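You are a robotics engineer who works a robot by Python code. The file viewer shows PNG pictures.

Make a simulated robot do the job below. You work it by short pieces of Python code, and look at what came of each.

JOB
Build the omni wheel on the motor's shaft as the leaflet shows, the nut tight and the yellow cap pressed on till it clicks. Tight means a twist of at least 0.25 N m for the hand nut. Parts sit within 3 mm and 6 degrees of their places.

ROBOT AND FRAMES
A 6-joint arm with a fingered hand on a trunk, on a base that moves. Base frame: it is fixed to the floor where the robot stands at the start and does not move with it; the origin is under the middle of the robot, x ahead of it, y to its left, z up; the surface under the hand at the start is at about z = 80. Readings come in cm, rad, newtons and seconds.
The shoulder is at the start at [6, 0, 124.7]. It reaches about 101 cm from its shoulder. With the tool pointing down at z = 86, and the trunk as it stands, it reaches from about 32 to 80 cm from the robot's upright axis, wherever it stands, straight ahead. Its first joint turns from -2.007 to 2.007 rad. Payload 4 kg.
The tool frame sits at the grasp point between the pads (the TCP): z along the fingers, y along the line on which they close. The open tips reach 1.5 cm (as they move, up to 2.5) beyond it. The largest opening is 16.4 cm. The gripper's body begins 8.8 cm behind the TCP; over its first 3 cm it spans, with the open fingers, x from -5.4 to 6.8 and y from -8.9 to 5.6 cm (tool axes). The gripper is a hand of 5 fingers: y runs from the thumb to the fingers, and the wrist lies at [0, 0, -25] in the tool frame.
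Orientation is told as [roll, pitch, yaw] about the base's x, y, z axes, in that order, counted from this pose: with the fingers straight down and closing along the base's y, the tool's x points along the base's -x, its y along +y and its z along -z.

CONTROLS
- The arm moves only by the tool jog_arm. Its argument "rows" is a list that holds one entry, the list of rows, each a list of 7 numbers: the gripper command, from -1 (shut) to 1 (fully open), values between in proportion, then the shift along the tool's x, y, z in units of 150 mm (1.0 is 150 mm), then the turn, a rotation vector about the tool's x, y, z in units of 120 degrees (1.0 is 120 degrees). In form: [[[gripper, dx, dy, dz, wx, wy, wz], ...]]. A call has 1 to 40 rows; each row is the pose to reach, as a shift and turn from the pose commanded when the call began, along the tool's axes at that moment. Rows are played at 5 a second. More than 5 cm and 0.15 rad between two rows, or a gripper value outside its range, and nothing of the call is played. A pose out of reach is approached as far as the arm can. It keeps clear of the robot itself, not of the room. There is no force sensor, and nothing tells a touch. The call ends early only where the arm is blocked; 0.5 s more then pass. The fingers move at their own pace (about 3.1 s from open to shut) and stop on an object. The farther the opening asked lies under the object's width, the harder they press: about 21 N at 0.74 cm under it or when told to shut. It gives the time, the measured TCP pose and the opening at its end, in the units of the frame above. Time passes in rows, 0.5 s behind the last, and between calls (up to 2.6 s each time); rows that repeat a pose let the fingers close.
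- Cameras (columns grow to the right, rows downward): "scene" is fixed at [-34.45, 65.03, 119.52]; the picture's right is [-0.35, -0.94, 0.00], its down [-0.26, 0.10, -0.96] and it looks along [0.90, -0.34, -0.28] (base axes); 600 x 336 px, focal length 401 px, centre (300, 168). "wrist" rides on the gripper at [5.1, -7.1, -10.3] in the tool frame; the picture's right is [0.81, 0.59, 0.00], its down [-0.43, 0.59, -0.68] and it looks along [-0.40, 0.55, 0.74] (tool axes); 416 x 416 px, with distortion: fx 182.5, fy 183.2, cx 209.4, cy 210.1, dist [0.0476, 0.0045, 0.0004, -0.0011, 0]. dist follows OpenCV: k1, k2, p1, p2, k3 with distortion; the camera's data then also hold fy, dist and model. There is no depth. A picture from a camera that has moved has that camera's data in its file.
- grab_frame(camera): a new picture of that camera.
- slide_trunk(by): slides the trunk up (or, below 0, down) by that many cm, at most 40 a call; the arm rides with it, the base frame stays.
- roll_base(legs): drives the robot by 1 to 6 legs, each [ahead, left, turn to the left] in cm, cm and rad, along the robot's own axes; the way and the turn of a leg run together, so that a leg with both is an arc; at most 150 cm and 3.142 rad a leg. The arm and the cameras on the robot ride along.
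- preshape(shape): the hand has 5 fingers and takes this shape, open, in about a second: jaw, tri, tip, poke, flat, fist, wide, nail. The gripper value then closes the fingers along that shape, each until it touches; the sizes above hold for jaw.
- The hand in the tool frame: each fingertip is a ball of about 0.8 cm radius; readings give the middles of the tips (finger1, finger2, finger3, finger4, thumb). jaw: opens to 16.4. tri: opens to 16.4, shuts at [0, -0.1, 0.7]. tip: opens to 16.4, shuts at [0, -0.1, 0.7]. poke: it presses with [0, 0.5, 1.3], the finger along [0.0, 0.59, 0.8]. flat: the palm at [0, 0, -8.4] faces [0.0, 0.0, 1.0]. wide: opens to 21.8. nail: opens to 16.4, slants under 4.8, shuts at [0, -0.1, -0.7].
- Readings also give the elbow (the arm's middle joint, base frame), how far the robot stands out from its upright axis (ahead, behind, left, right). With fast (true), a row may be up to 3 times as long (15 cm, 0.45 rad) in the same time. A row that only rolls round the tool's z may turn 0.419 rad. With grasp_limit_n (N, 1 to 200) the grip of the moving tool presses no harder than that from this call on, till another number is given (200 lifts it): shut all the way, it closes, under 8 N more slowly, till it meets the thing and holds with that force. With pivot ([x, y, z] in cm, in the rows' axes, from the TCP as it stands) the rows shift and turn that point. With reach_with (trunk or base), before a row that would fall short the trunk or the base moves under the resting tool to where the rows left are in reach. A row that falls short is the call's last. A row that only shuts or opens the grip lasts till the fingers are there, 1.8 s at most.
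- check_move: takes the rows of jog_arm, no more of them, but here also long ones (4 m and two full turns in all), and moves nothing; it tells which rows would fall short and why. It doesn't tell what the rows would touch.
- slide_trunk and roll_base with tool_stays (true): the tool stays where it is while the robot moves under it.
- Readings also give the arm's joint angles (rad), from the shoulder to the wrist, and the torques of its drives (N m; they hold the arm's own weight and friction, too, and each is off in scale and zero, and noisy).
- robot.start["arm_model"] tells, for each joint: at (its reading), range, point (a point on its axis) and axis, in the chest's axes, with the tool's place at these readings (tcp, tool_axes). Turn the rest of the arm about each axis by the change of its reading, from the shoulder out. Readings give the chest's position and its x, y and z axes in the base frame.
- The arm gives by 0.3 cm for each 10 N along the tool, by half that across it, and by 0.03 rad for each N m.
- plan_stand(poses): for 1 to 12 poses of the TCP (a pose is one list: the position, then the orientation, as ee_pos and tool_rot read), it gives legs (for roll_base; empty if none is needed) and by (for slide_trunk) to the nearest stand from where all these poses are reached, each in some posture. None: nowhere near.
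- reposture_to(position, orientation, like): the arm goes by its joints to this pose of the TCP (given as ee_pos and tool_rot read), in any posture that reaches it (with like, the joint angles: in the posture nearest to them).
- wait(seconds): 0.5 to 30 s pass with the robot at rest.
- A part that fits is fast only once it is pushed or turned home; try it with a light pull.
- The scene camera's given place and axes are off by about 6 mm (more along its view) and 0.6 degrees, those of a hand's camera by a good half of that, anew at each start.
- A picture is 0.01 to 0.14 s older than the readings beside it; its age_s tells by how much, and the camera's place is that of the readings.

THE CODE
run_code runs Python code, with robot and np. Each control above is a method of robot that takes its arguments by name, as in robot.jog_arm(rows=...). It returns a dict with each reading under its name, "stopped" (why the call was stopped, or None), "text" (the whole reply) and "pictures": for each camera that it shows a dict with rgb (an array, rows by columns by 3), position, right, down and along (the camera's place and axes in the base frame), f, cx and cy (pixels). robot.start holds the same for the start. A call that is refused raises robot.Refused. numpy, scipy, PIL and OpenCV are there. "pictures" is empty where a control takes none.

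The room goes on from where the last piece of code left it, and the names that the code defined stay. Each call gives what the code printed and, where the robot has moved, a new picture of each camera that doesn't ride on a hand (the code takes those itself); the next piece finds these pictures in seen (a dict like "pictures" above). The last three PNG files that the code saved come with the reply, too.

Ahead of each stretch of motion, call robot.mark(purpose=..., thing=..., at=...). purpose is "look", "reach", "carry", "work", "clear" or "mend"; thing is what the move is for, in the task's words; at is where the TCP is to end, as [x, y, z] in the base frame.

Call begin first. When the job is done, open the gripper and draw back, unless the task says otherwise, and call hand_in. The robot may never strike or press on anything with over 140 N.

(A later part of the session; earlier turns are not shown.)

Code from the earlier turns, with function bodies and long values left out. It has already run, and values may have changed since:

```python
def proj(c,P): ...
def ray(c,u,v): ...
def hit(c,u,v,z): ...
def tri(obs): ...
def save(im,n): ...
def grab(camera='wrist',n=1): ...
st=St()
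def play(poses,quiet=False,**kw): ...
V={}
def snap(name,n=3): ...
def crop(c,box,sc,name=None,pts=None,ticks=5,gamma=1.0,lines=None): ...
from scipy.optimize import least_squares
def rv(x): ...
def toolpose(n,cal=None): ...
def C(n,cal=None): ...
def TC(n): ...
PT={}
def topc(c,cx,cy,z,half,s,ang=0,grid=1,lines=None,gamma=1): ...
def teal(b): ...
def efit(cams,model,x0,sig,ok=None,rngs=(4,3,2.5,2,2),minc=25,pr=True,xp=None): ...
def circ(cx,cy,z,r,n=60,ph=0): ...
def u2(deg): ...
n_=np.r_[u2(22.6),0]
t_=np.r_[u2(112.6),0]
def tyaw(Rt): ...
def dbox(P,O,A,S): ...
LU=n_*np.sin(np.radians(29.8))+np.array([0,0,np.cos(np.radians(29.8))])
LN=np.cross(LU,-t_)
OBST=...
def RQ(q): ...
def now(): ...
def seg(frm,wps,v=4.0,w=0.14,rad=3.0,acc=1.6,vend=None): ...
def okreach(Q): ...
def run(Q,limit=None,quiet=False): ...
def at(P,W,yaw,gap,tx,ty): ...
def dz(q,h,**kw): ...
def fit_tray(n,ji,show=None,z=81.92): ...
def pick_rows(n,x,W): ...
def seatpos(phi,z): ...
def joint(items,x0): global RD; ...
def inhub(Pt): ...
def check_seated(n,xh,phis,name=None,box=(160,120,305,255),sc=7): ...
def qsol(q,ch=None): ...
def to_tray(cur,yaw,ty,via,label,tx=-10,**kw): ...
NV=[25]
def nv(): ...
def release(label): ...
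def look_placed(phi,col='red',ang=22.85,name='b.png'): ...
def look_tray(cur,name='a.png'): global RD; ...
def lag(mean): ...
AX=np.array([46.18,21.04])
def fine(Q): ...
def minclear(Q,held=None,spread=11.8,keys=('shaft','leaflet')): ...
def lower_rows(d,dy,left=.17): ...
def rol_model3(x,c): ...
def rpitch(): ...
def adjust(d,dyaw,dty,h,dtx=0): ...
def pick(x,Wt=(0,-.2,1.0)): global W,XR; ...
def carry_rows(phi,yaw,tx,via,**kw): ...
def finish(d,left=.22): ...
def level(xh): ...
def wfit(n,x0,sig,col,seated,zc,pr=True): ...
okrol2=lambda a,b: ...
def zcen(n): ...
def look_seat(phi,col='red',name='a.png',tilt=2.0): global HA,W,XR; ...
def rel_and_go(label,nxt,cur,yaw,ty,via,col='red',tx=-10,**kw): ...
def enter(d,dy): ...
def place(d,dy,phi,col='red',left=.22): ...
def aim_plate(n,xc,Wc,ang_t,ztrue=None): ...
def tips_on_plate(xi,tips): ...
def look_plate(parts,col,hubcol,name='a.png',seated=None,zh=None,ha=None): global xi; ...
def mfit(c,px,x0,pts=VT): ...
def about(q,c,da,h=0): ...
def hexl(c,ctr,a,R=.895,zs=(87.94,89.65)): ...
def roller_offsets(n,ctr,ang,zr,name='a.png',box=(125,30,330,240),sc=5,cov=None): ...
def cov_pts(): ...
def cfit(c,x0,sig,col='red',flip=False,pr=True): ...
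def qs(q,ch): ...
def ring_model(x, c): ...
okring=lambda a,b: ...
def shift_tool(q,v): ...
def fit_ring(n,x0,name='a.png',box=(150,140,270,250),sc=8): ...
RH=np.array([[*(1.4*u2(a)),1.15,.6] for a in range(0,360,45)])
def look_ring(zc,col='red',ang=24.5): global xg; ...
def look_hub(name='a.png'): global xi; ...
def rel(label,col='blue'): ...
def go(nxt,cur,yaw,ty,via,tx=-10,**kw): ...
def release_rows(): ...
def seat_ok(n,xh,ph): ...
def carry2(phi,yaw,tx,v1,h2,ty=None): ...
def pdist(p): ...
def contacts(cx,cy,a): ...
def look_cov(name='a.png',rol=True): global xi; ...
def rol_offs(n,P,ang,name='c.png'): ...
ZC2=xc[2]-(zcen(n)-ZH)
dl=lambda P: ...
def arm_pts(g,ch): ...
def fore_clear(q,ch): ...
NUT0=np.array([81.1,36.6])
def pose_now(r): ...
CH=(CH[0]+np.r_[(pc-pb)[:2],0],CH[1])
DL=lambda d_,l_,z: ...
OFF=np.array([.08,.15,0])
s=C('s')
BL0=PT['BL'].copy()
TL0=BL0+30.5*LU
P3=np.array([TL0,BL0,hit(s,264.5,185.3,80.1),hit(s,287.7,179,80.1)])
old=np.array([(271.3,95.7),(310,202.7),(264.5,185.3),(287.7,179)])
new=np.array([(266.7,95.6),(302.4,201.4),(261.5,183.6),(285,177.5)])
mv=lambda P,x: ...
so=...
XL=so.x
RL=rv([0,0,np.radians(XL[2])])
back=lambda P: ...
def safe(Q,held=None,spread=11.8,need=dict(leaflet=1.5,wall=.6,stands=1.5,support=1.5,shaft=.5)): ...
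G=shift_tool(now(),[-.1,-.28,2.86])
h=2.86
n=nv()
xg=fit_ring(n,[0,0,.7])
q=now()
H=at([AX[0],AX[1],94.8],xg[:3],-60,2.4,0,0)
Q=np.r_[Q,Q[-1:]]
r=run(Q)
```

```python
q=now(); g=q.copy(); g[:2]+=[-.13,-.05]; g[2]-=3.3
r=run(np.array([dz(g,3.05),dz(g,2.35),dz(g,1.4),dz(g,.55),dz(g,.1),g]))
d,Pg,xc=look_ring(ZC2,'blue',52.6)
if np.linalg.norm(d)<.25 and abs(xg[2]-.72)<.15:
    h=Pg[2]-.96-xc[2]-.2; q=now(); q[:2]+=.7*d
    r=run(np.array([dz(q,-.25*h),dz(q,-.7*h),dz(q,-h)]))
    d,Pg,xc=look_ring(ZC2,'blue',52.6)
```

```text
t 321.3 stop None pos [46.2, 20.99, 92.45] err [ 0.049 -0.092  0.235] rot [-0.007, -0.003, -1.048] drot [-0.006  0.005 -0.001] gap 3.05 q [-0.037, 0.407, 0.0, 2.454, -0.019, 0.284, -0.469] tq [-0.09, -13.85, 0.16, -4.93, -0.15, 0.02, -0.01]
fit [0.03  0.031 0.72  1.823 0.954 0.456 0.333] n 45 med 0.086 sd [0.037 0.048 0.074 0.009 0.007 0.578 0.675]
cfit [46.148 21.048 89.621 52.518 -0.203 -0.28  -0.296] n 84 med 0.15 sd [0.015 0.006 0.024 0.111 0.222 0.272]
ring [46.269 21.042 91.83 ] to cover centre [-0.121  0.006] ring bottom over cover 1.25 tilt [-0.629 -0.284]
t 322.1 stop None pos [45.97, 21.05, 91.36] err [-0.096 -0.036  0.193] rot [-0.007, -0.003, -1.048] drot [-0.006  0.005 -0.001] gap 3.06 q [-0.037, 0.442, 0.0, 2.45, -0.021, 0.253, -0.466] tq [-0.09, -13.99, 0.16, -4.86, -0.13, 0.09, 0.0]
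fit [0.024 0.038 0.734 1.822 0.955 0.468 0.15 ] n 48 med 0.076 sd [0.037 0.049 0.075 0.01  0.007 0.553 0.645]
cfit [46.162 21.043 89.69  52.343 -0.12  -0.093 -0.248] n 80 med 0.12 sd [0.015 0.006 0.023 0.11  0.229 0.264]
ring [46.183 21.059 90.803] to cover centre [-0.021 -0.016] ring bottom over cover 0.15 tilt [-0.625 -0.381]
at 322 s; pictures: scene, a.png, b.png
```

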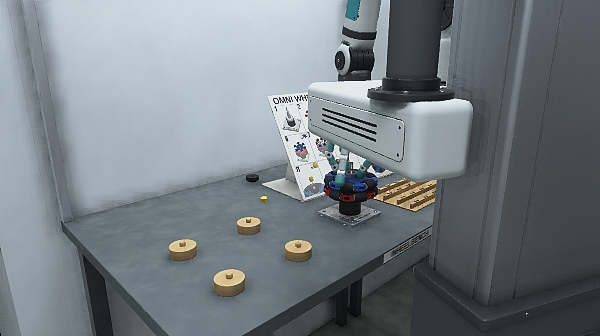

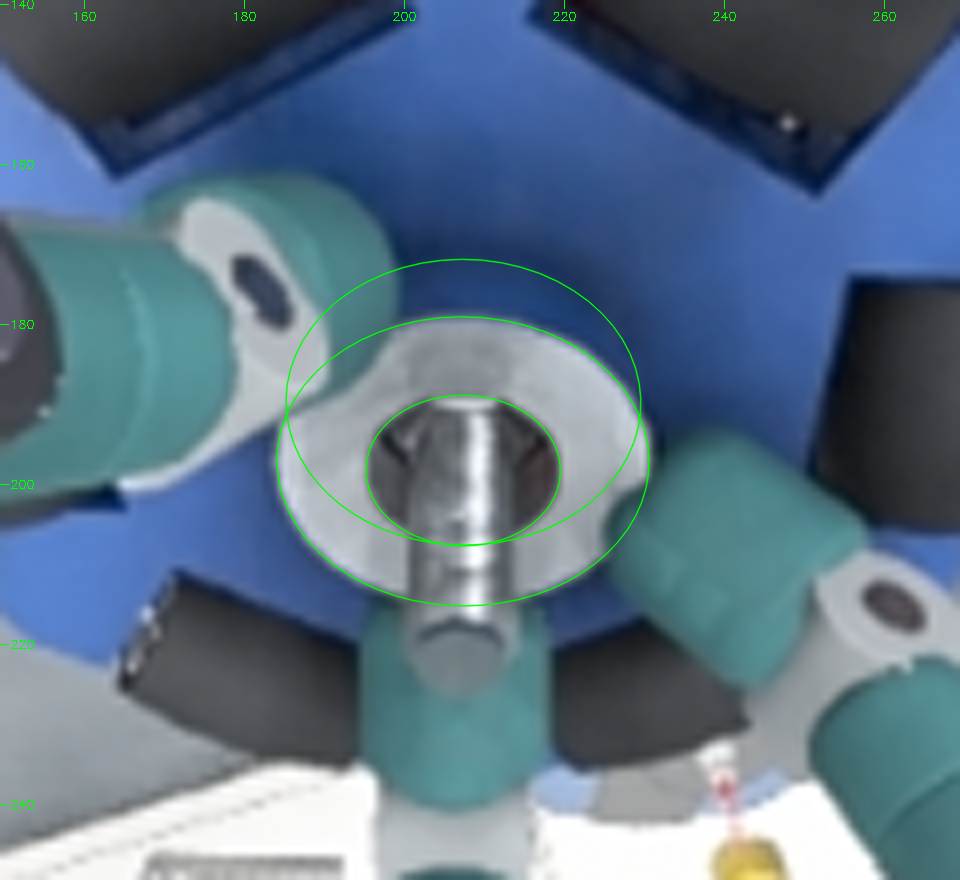

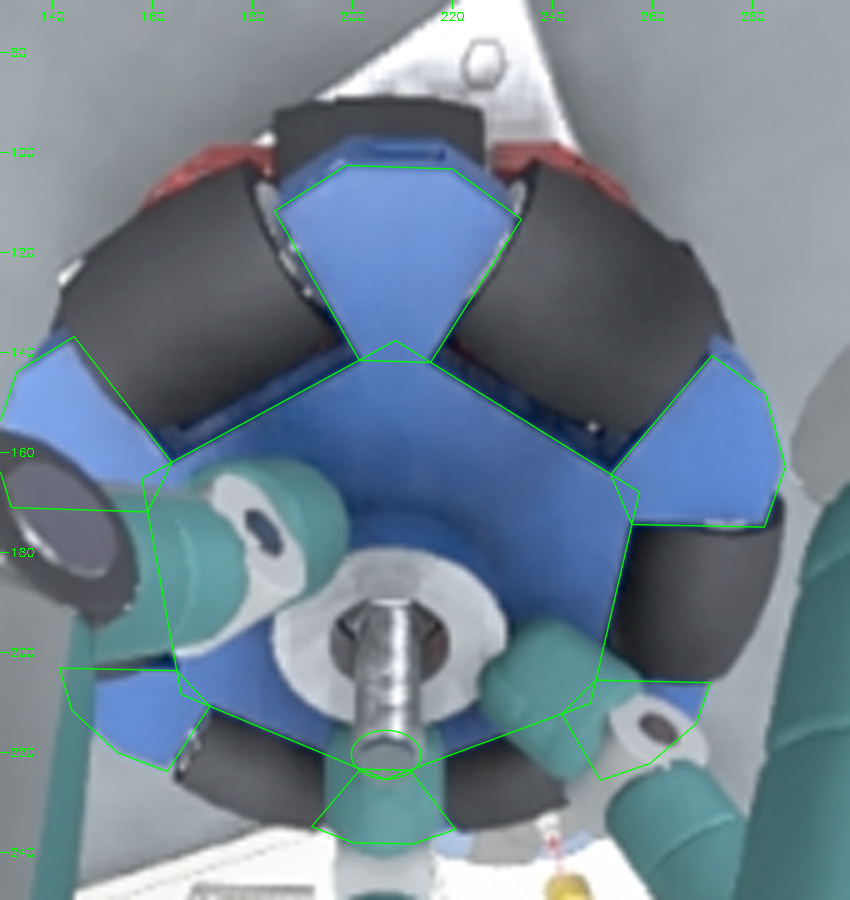

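```python
q=now(); robot.mark(purpose='clear',thing='second grey ring',at=[AX[0],AX[1],96.5])
r=run(np.array([dz(q,-.05),dz(q,-.05,gap=4.4),dz(q,.35,gap=4.4)]))
n=nv(); snap(n); c=C(n)
xc=cfit(c,[*AX,ZC2,52.6,0,0],[.3,.3,.1,3,1,1],col='blue')
xr=efit([c],ring_model,[*xc[:2],xc[2]+.96,1.825,.95,0,0],[.1,.1,.3,.01,.01,2,2],okring); print('ring top over cover',xr[2]-xc[2])
crop(c,(130,90,300,260),5,'b.png',ticks=20,gamma=.7,lines=[proj(c,circ(*xr[:3],xr[3])),proj(c,circ(*xr[:2],xc[2],xr[3]))])
assert abs(xr[2]-xc[2]-.96)<.2
Pn,e=tri([(C('s'),252,175.7),(C('w75'),221,294.5)]); print(Pn,e,dl(Pn),hit(C('w75'),221,294.5,81.3))
q=now(); G=np.r_[DL(88.7,2.9,81.75)+OFF,-67.4,5.0,0,0]
Q=seg(q,[dz(q,5.4),np.r_[DL(60,21.5,96.5),-65,5,0,0],np.r_[DL(86.5,22,92),-67.4,5,0,0],dz(G,6.5)-np.r_[.8*n_,0,0,0,0],dz(G,3.2)-np.r_[.3*n_,0,0,0,0]],rad=[1.6,9,7,3],acc=1.3,vend=.8)
for a in Q: a[4]=4.4 if a[2]<94 and a[1]<25 else 5.0
safe(Q,need=dict(leaflet=2.5,wall=.8,stands=2,support=2,shaft=.8))
```

```text
t 324.0 stop None pos [46.04, 21.05, 91.7] err [-0.026 -0.036  0.183] rot [-0.007, -0.003, -1.048] drot [-0.006  0.005 -0.001] gap 4.34 q [-0.037, 0.433, 0.0, 2.45, -0.019, 0.262, -0.466] tq [-0.2, -14.08, 0.14, -4.71, -0.07, 0.25, 0.01]
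cfit [46.118 21.016 89.635 52.421 -0.18  -0.203 -0.291] n 83 med 0.13 sd [0.015 0.006 0.023 0.096 0.204 0.221]
fit [46.098 21.023 90.542  1.823  0.955 -0.226  0.252] n 65 med 0.059 sd [0.047 0.008 0.062 0.009 0.007 0.438 0.49 ]
ring top over cover 0.906733104705765
[79.585 36.802 81.619] [array([-0.353,  0.377]), array([-0.608,  0.795])] (87.6, 3.4, 81.6) [80.062 36.745 81.3  ]
22 {'leaflet': 4.66, 'wall': 1.62, 'stands': 9.3, 'support': 0.61, 'shaft': 1.13} forearm 4.0
Traceback (most recent call last):
  File "code174", line 12, in <module>
    safe(Q,need=dict(leaflet=2.5,wall=.8,stands=2,support=2,shaft=.8))
    ~~~~^^^^^^^^^^^^^^^^^^^^^^^^^^^^^^^^^^^^^^^^^^^^^^^^^^^^^^^^^^^^^^
  File "code170", line 12, in safe
    assert all(mc[k]>=v for k,v in need.items()) and fc>1.0,'too close'
           ^^^^^^^^^^^^^^^^^^^^^^^^^^^^^^^^^^^^^^^^^^^^^^^^
AssertionError: too close
at 324 s; pictures: scene, b.png
```

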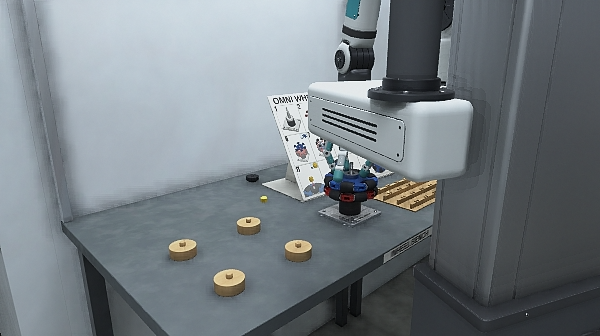

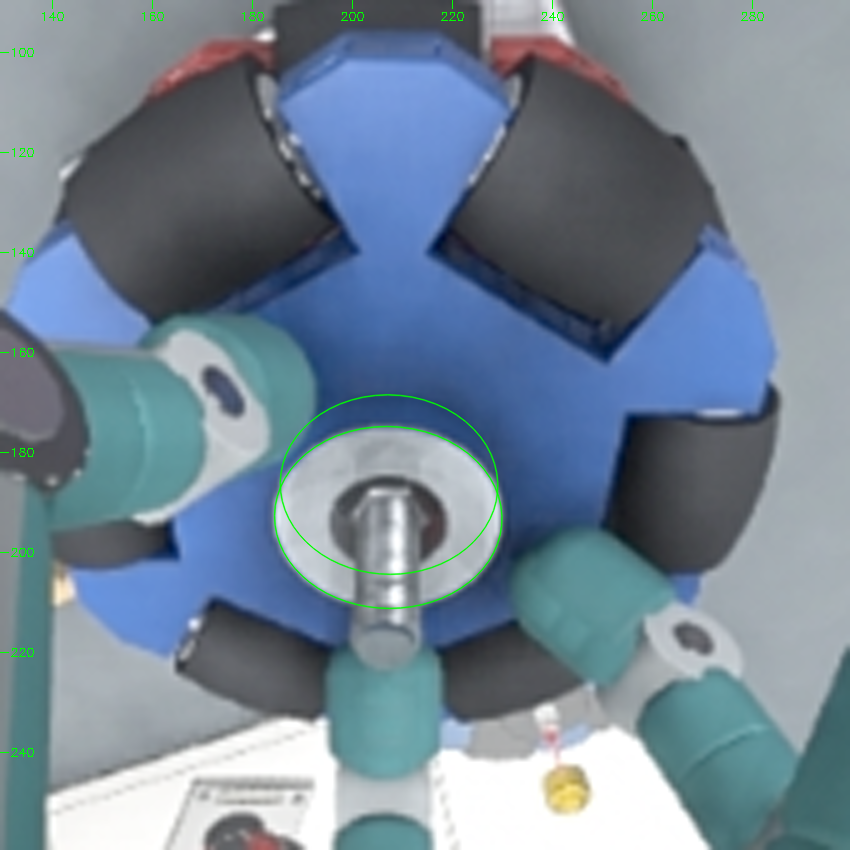

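```python
s=C('s2')
def on_l(c,u,v,l): d_=ray(c,u,v); return c['pos']+d_*(l-c['pos']@t_)/(d_@t_)
f0=hit(s,287.7,179,80.2); print('support foot',dl(f0),dl(hit(s,302,185,80.2)),'edge',dl(on_l(s,292.5,160,f0@t_)))
c75=C('w75'); f1=hit(c75,156,289,80.2); print(dl(f1),dl(hit(c75,138,283,80.2)),dl(on_l(c75,142,320,f1@t_)))
s=C('s'); g=qs(np.r_[74.64,53.63,84.47,-67.4,4,0,0],CH); A=arm_pts(g,CH); print(A)
ax=(A[3]-A[4])/np.linalg.norm(A[3]-A[4]); L=[]
nn=np.cross(ax,A[4]-s['pos']); nn/=np.linalg.norm(nn)
for rr in (-4.2,-3.5,0,3.5,4.2): L.append(proj(s,np.array([A[4]+ax*k+nn*rr for k in (0,20)])))
crop(s,(160,10,270,130),8,'a.png',ticks=10,lines=L,gamma=.8,pts=proj(s,np.array([A[4]+ax*k for k in (0,5,10,15)])));
```

```text
support foot (81.1, -5.5, 80.2) (73.9, -4.7, 80.2) edge (78.9, -5.5, 86.7)
(80.2, -4.8, 80.2) (76.8, -4.9, 80.2) (79.0, -4.8, 85.1)
[[ 13.756  19.813 114.775]
 [ 13.755  19.813 124.775]
 [ 44.354  36.8   130.648]
 [ 55.438  42.954 125.991]
 [ 74.645  53.623 109.47 ]
 [ 74.647  53.628 102.47 ]]
at 324 s; pictures: a.png
```

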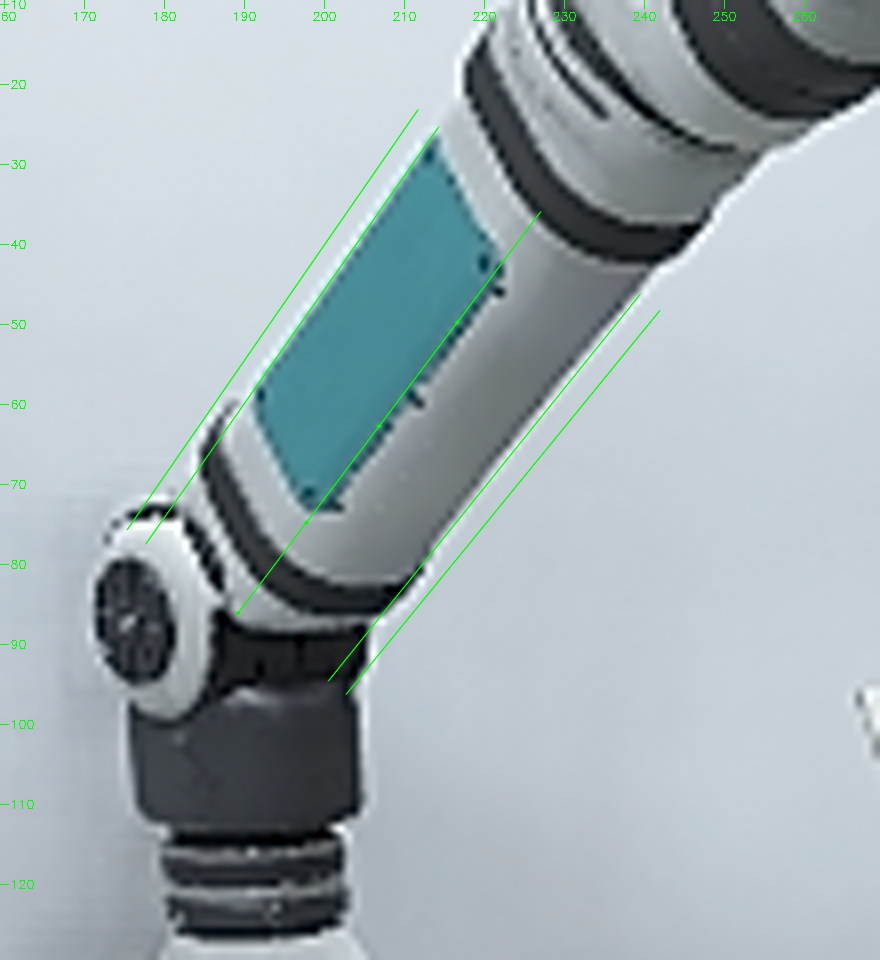

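```python
def sup(P):
    B=back(P); d_=B@n_; l_=B@t_
    return np.where(d_<70,99,np.hypot(np.maximum(0,(d_-81+.3*(B[:,2]-80))*.958),np.maximum(0,np.abs(l_+5)-.5)))
OBST['support']=sup
def fore_clear(q,ch):
    A=arm_pts(qs(q,ch),ch); S=np.array([A[4]+(A[3]-A[4])*f for f in np.linspace(0,1,30)])
    return round(float(OBST['leaflet'](S).min()-3.7),1)
q=now(); G=np.r_[DL(88.1,3.15,81.75)+OFF,-67.4,5.0,0,0]
Q=seg(q,[dz(q,5.4),np.r_[DL(60,21.5,96.5),-65,5,0,0],np.r_[DL(87.5,22,92),-67.4,5,0,0],dz(G,6.8),dz(G,3.2)],rad=[1.6,9,7,3],acc=1.3,vend=.8)
for a in Q: a[4]=4.4 if a[2]<94 and a[1]<25 else 5.0
safe(Q,need=dict(leaflet=2.5,wall=.8,stands=2,support=2,shaft=.8)); print(fore_clear(G,CH))
robot.mark(purpose='reach',thing='hand nut',at=list(G[:3]))
r=run(Q)
n=nv(); snap(n,1); n=nv(); snap(n); c=C(n)
crop(c,(160,130,260,220),10,'a.png',ticks=10,gamma=.6)
save(topc(c,80.1,36.75,81.4,3.5,110,gamma=.6),'c.png')
V['s']=grab('scene',4); crop(C('s'),(200,50,330,205),6,'b.png',gamma=.8,ticks=20);
```

```text
22 {'leaflet': 4.84, 'wall': 1.9, 'stands': 9.33, 'support': 3.41, 'shaft': 1.13} forearm 4.4
2.0
t 328.8 stop None pos [80.26, 36.7, 84.85] err [ 0.056 -0.215 -0.1  ] rot [-0.003, -0.006, -1.182] drot [-0.007  0.    -0.006] gap 4.91 q [-0.248, 1.23, 0.0, 1.019, -0.007, 0.892, -0.138] tq [-0.06, -27.46, 0.14, -9.97, -0.13, 0.02, 0.02]
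at 329 s; pictures: scene, a.png, c.png, b.png
```

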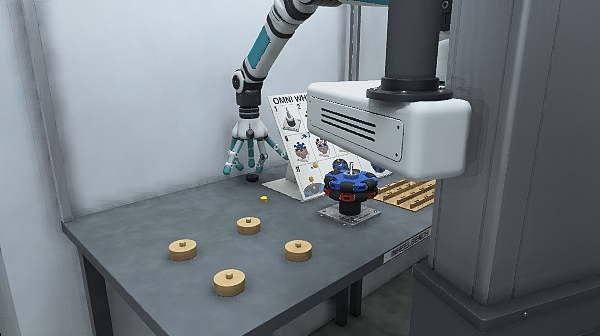

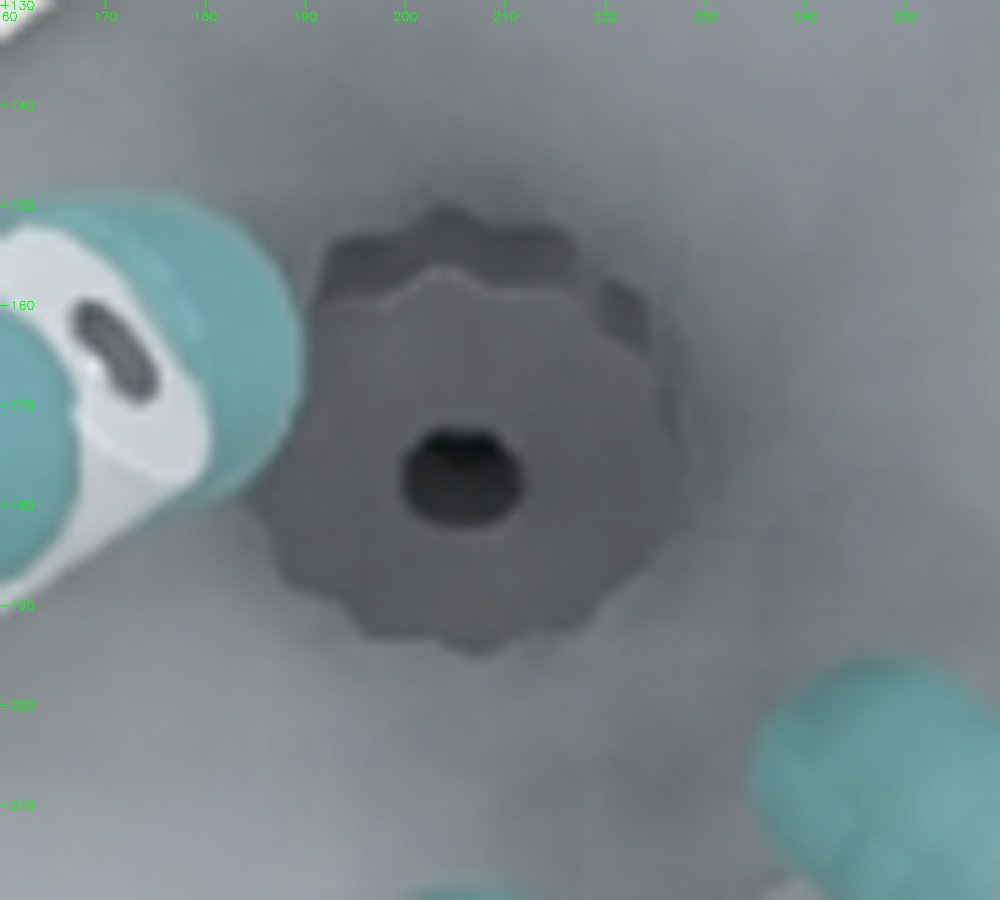

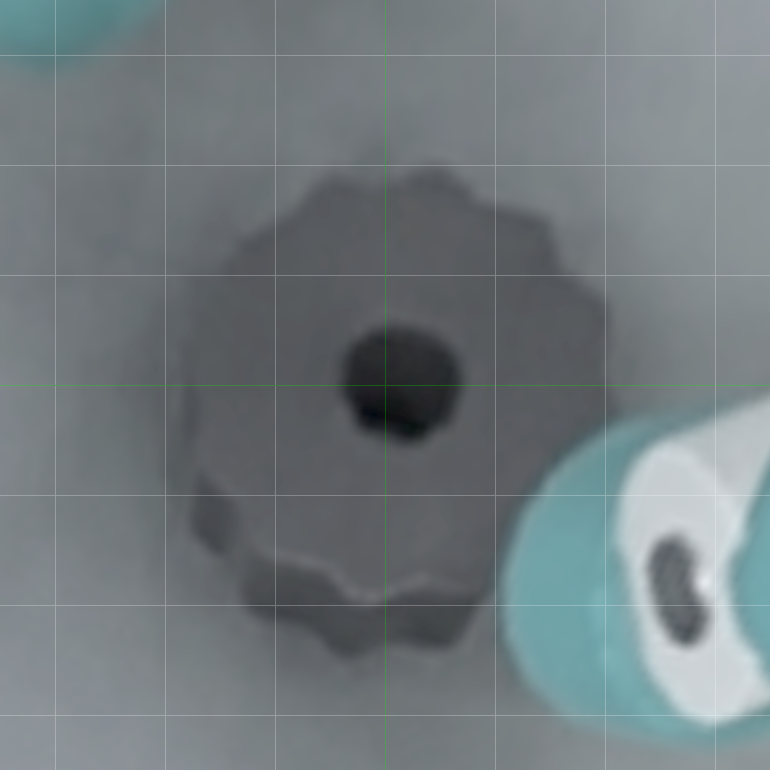

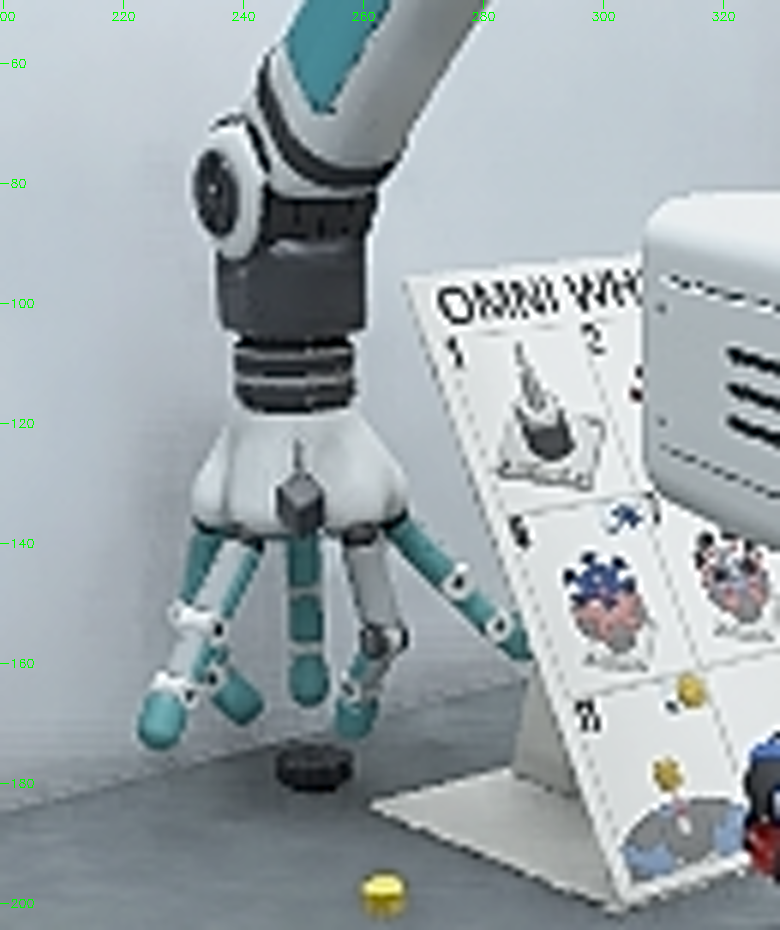

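```python
f=lambda u,v:(u/10+160-.5,v/10+130-.5)
for b_,t0 in (((447,205),(443,264)),((563,229),(565,290)),((338,241),(325,300))):
    B=hit(c,*f(*b_),79.95); so=least_squares(lambda z:proj(c,np.r_[B[:2],z])-f(*t0),[81]); print(B,so.x,so.fun)
def hole_model(x,c):
    a=np.radians(np.arange(0,360,10)); U=np.c_[np.cos(a),np.sin(a),0*a]; T=np.c_[-np.sin(a),np.cos(a),0*a]
    return U*x[3]+x[:3],-U,T
okhole=lambda a,b:(a.mean(1)>b.mean(1)+8)&~teal(b)&~teal(a)
ZN=81.1
xn=efit([c],hole_model,[*hit(c,*f(463,478),ZN),.53],[.3,.3,.01,.1],okhole,minc=8,rngs=(3,2,2))
for u,v in ((443,264),(478,655),(375,637),(572,632),(287,578),(652,560),(240,497),(688,498)):
    P_=hit(c,*f(u,v),ZN)-xn[:3]; print(round(np.hypot(*P_[:2]),2),round(np.degrees(np.arctan2(P_[1],P_[0]))%30,1),end='; ')
p,Rt=toolpose(n); print('\nnut in tool',Rt.T@(xn[:3]-p),p,dl(xn[:3]))
```

```text
[78.263 36.922 79.95 ] [81.054] [0.077 0.004]
[78.717 37.864 79.95 ] [81.076] [ 0.083 -0.004]
[78.356 35.893 79.95 ] [81.048] [0.427 0.063]
fit [80.296 36.545 81.1    0.546] n 36 med 0.125 sd [0.011 0.008 0.01  0.006]
2.09 19.6; 2.01 20.1; 1.99 20.3; 2.02 17.7; 2.0 19.3; 1.99 20.2; 2.04 21.6; 2.09 11.1; 
nut in tool [-0.143 -0.042  3.816] [80.281 36.714 84.916] (88.2, 2.9, 81.1)
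at 329 s; pictures: none, as the robot has not moved
```

```python
G=shift_tool(now(),[-.14,-.02,3.3]); G[3]=-55; h=3.3; G[:2]+=.3*lag((-.05,-.2,0))[:2]
Q=np.array([dz(G,.87*h,yaw=-65),dz(G,.58*h,yaw=-60.5,gap=4.8),dz(G,.28*h,yaw=-56.5,gap=4.7),dz(G,.07*h,gap=4.6),dz(G,0,gap=4.6),dz(G,0,gap=2.4),dz(G,0,gap=2.4)]); safe(Q); print(G)
r=run(Q,limit=10); print(r['fingertips'])
def nut_model(x,c):  # x,y,z top, angle, tiltx, tilty ; tool or base frame
    R=rv(np.radians([x[4],x[5],0])); a=np.radians(np.arange(0,360,3.)); rr=1.905+.105*np.cos(12*a); dr=-.105*12*np.sin(12*a); a=a+np.radians(x[3])
    U=np.c_[np.cos(a),np.sin(a),0*a]; T0=np.c_[-np.sin(a),np.cos(a),0*a]; T=T0*rr[:,None]+U*dr[:,None]; T/=np.linalg.norm(T,axis=1)[:,None]; N=np.c_[T[:,1],-T[:,0],0*a]
    return (U*rr[:,None])@R.T+x[:3],N@R.T,T@R.T
n=nv(); snap(n); tc=TC(n)
xn=efit([tc],hole_model,[0,0,.6,.546],[.3,.3,.1,.003],okhole,minc=8,rngs=(4,3,2,2))
crop(tc,(160,150,260,240),10,'a.png',ticks=10,gamma=.6,lines=[proj(tc,circ(*xn[:3],.546)),proj(tc,circ(*xn[:3],2.0))]);
```

```text
7 {'leaflet': 4.2, 'wall': 1.36, 'stands': 20.8, 'support': 3.8, 'shaft': 26.79} forearm 1.9
[ 80.264  36.776  81.65  -55.      5.      0.      0.   ]
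t 331.6 stop None pos [80.23, 36.61, 81.6] err [-0.034 -0.166 -0.05 ] rot [-0.005, -0.004, -0.969] drot [-0.006  0.002 -0.009] gap 3.49 q [-0.246, 1.304, 0.0, 0.967, -0.002, 0.871, -0.358] tq [0.36, -27.82, 0.0, -10.04, -0.09, 0.11, -0.04]
[[10.04, -3.12, -0.1], [1.46, 2.07, 0.66], [-1.41, 1.93, 0.6], [-10.04, -3.28, -0.04], [0.0, -2.63, 0.63]]
fit [0.048 0.006 0.269 0.547] n 36 med 0.086 sd [0.056 0.074 0.109 0.003]
at 332 s; pictures: scene, a.png
```

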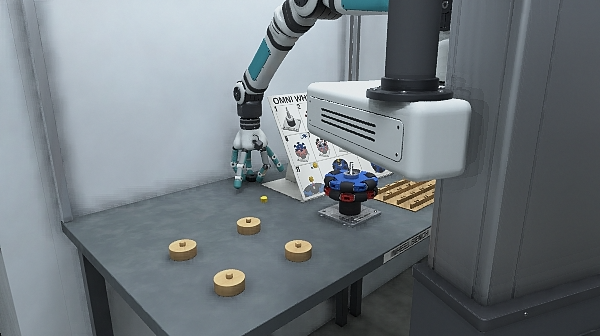

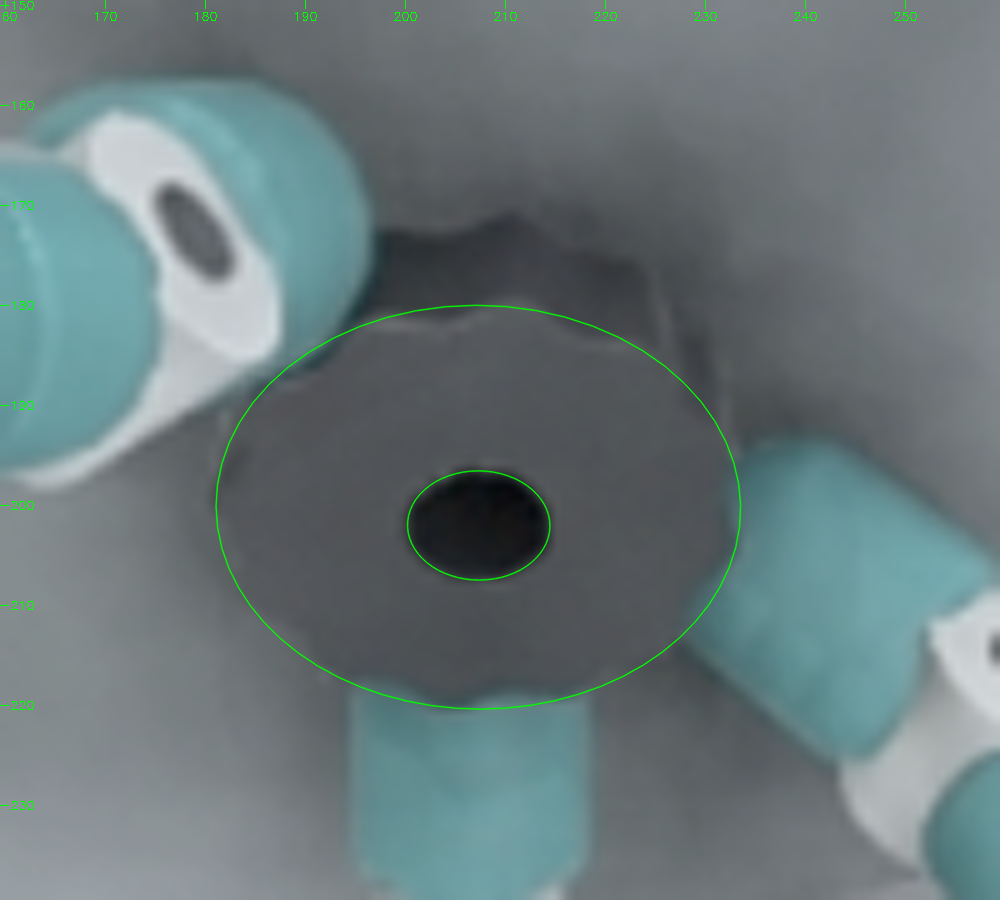

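```python
nh='w%d'%(NV[0]-1); ch_=C(nh); n=nv(); snap(n,8); tc=TC(n)
def lobes_model(NP):
    def m(x,c):
        R=rv(np.radians([x[4],x[5],0])); a=np.radians(np.arange(0,360,3.)); p=NP if len(x)<7 else x[6:9]
        rr=p[0]+p[1]*np.cos(12*a); dr=-p[1]*12*np.sin(12*a); a=a+np.radians(x[3])
        U=np.c_[np.cos(a),np.sin(a),0*a]; T0=np.c_[-np.sin(a),np.cos(a),0*a]; T=T0*rr[:,None]+U*dr[:,None]; T/=np.linalg.norm(T,axis=1)[:,None]; N=np.c_[T[:,1],-T[:,0],0*a]
        P=np.r_[U*rr[:,None],U[::3]*p[2]]; N=np.r_[N,-U[::3]]; T=np.r_[T,T0[::3]]
        return P@R.T+x[:3],N@R.T,T@R.T
    return m
anyok=lambda a,b:np.ones(len(a),bool)
xa=efit([ch_],lobes_model(None),[80.3,36.55,81.06,20,0,0,1.905,.105,.546],[.2,.2,.005,5,.01,.01,.1,.05,.05],anyok,minc=5,rngs=(2.5,2,1.6,1.6)); NP=xa[6:9]
m_,_,g_=efit.M[0]; im1=crop(ch_,(175,145,240,205),9,None,ticks=10,gamma=.6,lines=[proj(ch_,lobes_model(None)(xa,ch_)[0][:120])],pts=m_[g_])
best=None
for a0 in (0,7.5,15,22.5):
    x_=efit([tc],lobes_model(NP),[.05,0,.3,a0,0,0],[.3,.3,.3,8,3,3],anyok,minc=5,rngs=(2.5,2,1.6,1.6)); m_,nn_,g_=efit.M[0]
    e=np.sum(np.abs(np.sum((proj(tc,lobes_model(NP)(x_,tc)[0])-m_)*nn_,1))[g_]<.35)
    if best is None or e>best[0]: best=(e,x_,m_[g_])
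xn=best[1]; print(best[0],xn)
im2=crop(tc,(175,165,240,225),9,None,ticks=10,gamma=.6,lines=[proj(tc,lobes_model(NP)(xn,tc)[0][:120])],pts=best[2])
save(np.hstack([im1,im2]),'a.png')
```

```text
fit [80.306 36.546 81.06  20.555 -0.    -0.     1.98   0.077  0.549] n 156 med 0.145 sd [0.005 0.005 0.005 0.356 0.01  0.01  0.004 0.006 0.005]
fit [ 0.284 -0.318 -0.205 -7.263  3.359  2.432] n 142 med 0.286 sd [0.019 0.024 0.036 0.445 0.417 0.392]
fit [ 0.08  -0.045  0.22  13.728  0.164  1.088] n 157 med 0.178 sd [0.015 0.022 0.031 0.367 0.329 0.33 ]
fit [ 0.079 -0.044  0.221 13.832  0.214  1.038] n 156 med 0.175 sd [0.015 0.022 0.031 0.367 0.329 0.33 ]
fit [ 0.092 -0.062  0.194 13.926  0.328  1.183] n 155 med 0.175 sd [0.016 0.023 0.032 0.368 0.333 0.338]
116 [ 0.08  -0.045  0.22  13.728  0.164  1.088]
at 332 s; pictures: a.png
```

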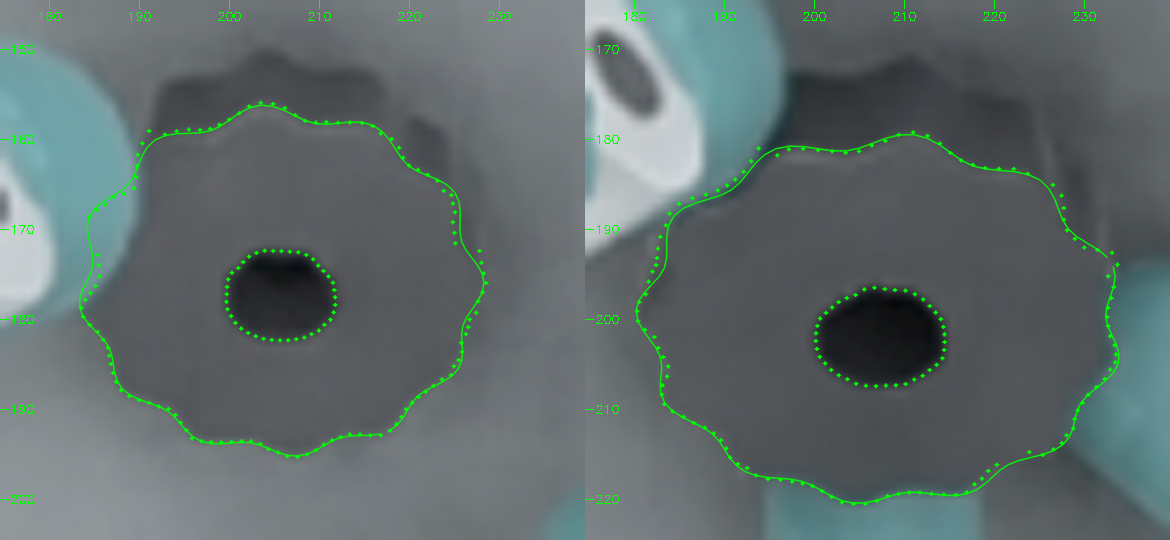

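```python
NPn=NP.copy(); WN=np.array([.07,-.07,.22]); q=now()
H=at([AX[0],AX[1],95.2],WN,78,2.4,0,0)
robot.mark(purpose='carry',thing='hand nut',at=list(dz(H,-1)[:3]))
Q=seg(q,[dz(q,7),np.r_[DL(86,21.5,92),-55,2.4,0,0],np.r_[DL(58,20,97),25,2.4,0,0],dz(H,1.7,yaw=74)+np.r_[1.2*t_,0,0,0,0],H],rad=[3,6,8,1.5],v=4,acc=.9,vend=.7); Q=np.r_[Q,Q[-1:]]
RN=np.array([[*(1.4*u2(a)),.9,.65] for a in range(0,360,45)])
safe(Q,RN,11.8,dict(leaflet=3,wall=.8,stands=2,support=2,shaft=.4))
r=run(Q); print(r['fingertips'])
def fit_nut(n,x0,name='a.png',extra=[],box=(165,150,255,240),sig=(.3,.3,.3,8,3,3)):
    tc=TC(n); best=None
    for a0 in (0,10,20):
        x_=efit([tc],lobes_model(NPn),[*x0[:3],x0[3]+a0,x0[4],x0[5]],sig,anyok,minc=5,rngs=(2.5,2,1.6,1.6),pr=False); m_,nn_,g_=efit.M[0]
        e=np.sum(np.abs(np.sum((proj(tc,lobes_model(NPn)(x_,tc)[0])-m_)*nn_,1))[g_]<.35)
        if best is None or e>best[0]: best=(e,x_)
    x_=best[1]; x_[3]%=30; print('nut in tool',x_,'inliers',best[0])
    crop(tc,box,10,name,ticks=10,gamma=.6,lines=[proj(tc,lobes_model(NPn)(x_,tc)[0][:120])]+extra); return x_
def look_nut(name='a.png'):
    global xn
    n=nv(); snap(n,5); c=C(n)
    xc=cfit(c,[*AX,ZC2,52.5,0,0],[.3,.3,.1,3,.3,.3],col='blue'); p,Rt=toolpose(n)
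    xn=fit_nut(n,xn,name,[proj(c,circ(*xc[:2],xc[2]+3.67,.48))])
    P=p+Rt@xn[:3]; ang=(tyaw(Rt)-xn[3])%30
    print('nut top over cover %.2f'%(P[2]-xc[2]),'to axis',xc[:2]-P[:2],'axis in tool',(Rt.T@(np.r_[xc[:2],P[2]]-p))[:2],'nut angle %.1f wheel angle %.1f'%(ang,xc[3]),'tilt',np.degrees((Rt@rv(np.radians([xn[4],xn[5],0])))[:2,2]))
    return xc[:2]-P[:2],P[2]-xc[2],xc
d,hn,xc=look_nut()
V['s']=grab('scene',5); crop(C('s'),(320,135,385,190),14,'b.png',gamma=.7,ticks=10);
```

```text
28 {'leaflet': 3.7, 'wall': 1.91, 'stands': 9.58, 'support': 5.02, 'shaft': 0.65} forearm 2.4
t 337.3 stop None pos [46.02, 21.39, 95.63] err [-0.186  0.117  0.21 ] rot [0.005, 0.003, 1.355] drot [-0.002  0.006 -0.006] gap 3.42 q [-0.042, 0.302, 0.0, 2.471, -0.005, 0.372, -2.882] tq [-0.22, -12.97, 0.22, -6.24, -0.18, -0.04, 0.0]
[[8.9, -2.92, 0.55], [1.43, 1.95, 0.72], [-1.41, 1.93, 0.6], [-8.86, -2.89, 0.55], [0.03, -2.54, 0.56]]
cfit [46.278 21.042 89.576 52.713 -0.12  -0.152 -0.25 ] n 81 med 0.11 sd [0.01  0.01  0.03  0.1   0.27  0.218]
nut in tool [-0.162  0.333  0.741 14.306 -0.333 -3.259] inliers 111
nut top over cover 5.27 to axis [ 0.418 -0.38 ] axis in tool [ 0.122 -0.155] nut angle 3.7 wheel angle 52.7 tilt [-0.024  3.144]
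at 337 s; pictures: scene, a.png, b.png
```

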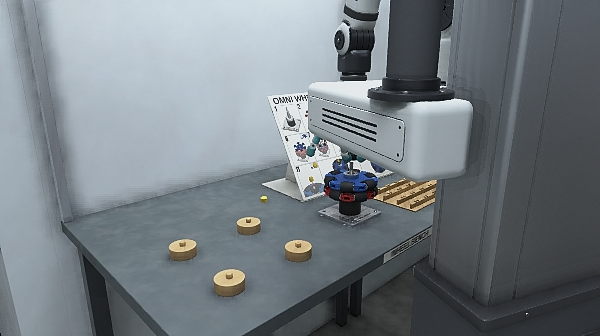

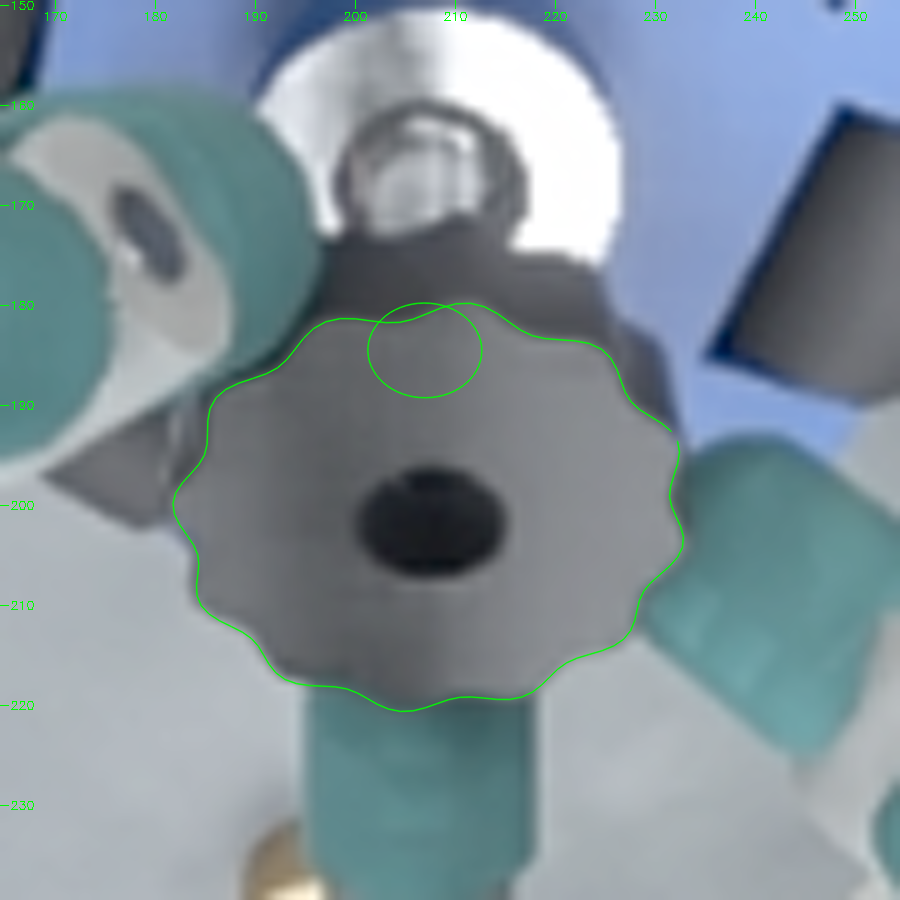

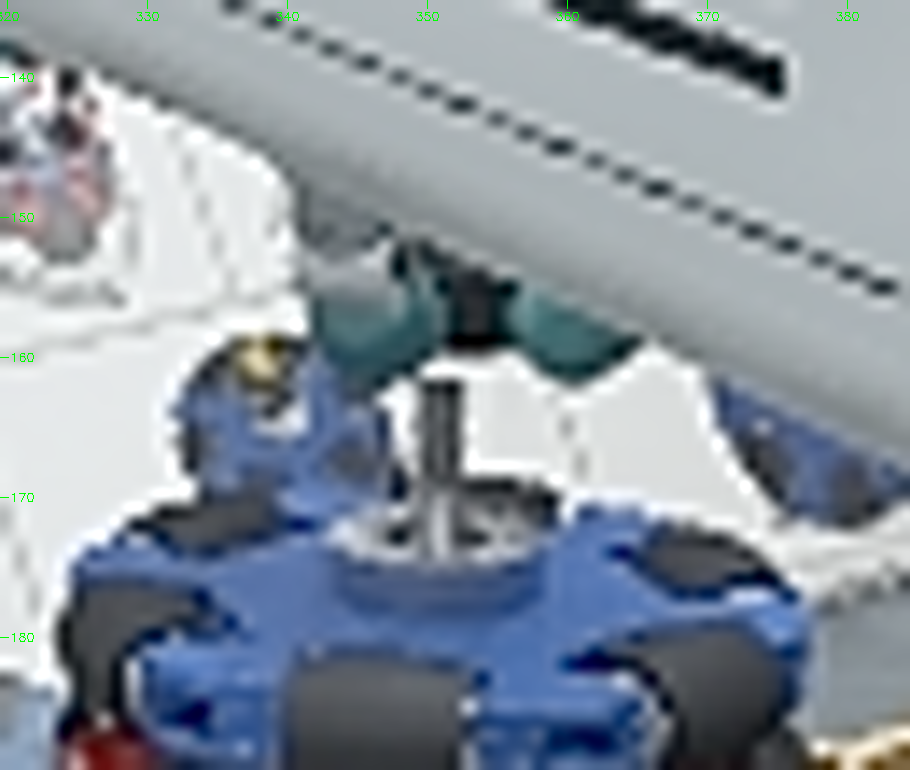

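```python
import inspect
print(st)
print(now())
print(xn)
```

```text
<St object at 0x7effedc55160>
[46.206 21.273 95.42  78.     2.4    0.     0.   ]
[-0.162  0.333  0.741 14.306 -0.333 -3.259]
at 337 s; pictures: none, as the robot has not moved
```

```python
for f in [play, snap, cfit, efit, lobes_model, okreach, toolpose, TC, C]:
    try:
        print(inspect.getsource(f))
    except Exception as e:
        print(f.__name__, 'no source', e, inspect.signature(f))
n=nv(); snap(n,5); c=C(n)
xn=np.array([0.07,-0.07,0.22,14.3,0,0])
xc=cfit(c,[*AX,ZC2,52.5,0,0],[.3,.3,.1,3,.3,.3],col='blue'); p,Rt=toolpose(n)
xn=fit_nut(n,xn,'a.png',[proj(c,circ(*xc[:2],xc[2]+3.67,.48))],sig=(.2,.2,.03,5,.5,.5))
P=p+Rt@xn[:3]; print(P,xc,p)
V['s']=grab('scene',4)
crop(V['s'],(315,115,395,190),12,'b.png',gamma=.8)
crop(c,(0,0,416,416),2,'c.png',ticks=50)
```

```text
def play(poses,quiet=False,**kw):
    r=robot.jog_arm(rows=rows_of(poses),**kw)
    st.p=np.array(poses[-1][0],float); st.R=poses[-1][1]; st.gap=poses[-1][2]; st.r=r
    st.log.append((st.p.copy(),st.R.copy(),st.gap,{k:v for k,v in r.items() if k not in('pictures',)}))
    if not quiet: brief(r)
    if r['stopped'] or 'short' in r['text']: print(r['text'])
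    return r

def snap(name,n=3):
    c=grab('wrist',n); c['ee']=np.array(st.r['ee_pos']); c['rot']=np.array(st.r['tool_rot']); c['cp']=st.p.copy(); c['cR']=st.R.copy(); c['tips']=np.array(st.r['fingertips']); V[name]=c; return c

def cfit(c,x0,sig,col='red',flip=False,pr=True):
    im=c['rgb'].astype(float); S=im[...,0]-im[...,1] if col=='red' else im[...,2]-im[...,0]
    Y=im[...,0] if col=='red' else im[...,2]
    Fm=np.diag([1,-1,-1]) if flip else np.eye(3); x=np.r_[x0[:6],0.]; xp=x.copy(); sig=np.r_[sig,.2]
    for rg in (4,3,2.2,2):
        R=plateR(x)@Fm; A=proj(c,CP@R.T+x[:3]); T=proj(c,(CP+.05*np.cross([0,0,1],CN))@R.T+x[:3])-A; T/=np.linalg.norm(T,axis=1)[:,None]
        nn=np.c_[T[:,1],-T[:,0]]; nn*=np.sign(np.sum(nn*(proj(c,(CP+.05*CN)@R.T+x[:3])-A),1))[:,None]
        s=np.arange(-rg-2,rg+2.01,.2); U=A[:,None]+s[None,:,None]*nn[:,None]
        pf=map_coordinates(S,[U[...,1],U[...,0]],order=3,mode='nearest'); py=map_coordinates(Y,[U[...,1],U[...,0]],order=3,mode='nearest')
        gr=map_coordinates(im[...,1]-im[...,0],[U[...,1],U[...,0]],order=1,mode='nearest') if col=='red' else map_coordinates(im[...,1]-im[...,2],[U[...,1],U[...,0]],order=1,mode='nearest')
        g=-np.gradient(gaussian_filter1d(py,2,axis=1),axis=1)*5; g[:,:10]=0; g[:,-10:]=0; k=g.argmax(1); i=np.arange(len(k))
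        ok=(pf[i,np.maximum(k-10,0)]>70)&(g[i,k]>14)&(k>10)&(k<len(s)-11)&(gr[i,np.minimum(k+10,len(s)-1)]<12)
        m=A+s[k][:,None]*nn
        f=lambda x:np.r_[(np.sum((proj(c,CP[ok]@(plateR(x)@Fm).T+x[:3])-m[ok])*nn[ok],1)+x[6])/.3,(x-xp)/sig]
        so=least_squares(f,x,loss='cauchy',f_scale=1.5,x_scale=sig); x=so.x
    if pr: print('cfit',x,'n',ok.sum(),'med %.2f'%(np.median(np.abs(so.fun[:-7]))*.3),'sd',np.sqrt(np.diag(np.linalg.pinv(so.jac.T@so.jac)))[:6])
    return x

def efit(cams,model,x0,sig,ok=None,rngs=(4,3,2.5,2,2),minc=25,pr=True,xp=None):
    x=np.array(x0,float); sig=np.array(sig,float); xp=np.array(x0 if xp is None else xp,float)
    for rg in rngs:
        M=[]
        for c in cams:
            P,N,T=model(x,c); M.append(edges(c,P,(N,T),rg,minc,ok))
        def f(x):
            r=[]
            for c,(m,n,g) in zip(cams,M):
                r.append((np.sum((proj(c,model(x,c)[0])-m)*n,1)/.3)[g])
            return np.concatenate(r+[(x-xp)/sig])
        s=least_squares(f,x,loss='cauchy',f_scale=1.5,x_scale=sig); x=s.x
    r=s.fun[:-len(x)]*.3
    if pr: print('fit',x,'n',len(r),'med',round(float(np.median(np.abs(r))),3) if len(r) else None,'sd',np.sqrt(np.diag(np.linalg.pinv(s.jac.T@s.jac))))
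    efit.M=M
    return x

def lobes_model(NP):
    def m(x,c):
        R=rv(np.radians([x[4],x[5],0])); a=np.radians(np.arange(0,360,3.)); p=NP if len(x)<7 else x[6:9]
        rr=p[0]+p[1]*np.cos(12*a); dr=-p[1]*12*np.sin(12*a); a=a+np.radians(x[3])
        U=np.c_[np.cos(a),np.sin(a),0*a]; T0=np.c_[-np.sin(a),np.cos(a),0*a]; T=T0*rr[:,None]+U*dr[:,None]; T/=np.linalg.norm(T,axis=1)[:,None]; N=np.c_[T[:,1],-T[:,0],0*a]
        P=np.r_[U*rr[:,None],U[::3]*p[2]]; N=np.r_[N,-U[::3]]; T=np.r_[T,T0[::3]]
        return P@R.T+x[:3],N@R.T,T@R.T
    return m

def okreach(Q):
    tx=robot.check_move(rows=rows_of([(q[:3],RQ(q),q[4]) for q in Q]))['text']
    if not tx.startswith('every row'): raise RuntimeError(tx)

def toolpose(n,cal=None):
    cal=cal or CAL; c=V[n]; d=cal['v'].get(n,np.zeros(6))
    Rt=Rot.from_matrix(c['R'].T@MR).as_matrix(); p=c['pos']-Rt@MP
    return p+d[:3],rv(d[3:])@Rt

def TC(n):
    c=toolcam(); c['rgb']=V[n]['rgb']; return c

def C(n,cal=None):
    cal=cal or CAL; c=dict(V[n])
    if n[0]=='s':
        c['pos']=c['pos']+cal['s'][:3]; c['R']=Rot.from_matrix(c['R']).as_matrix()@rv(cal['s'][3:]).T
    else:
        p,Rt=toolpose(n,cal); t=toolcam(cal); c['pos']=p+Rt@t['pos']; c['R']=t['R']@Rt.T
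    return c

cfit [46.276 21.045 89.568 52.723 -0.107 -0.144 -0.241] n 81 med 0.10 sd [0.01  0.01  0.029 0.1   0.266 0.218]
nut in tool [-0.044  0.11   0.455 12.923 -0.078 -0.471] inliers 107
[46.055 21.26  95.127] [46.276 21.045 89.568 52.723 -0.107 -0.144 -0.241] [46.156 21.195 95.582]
at 337 s; pictures: a.png, b.png, c.png
```

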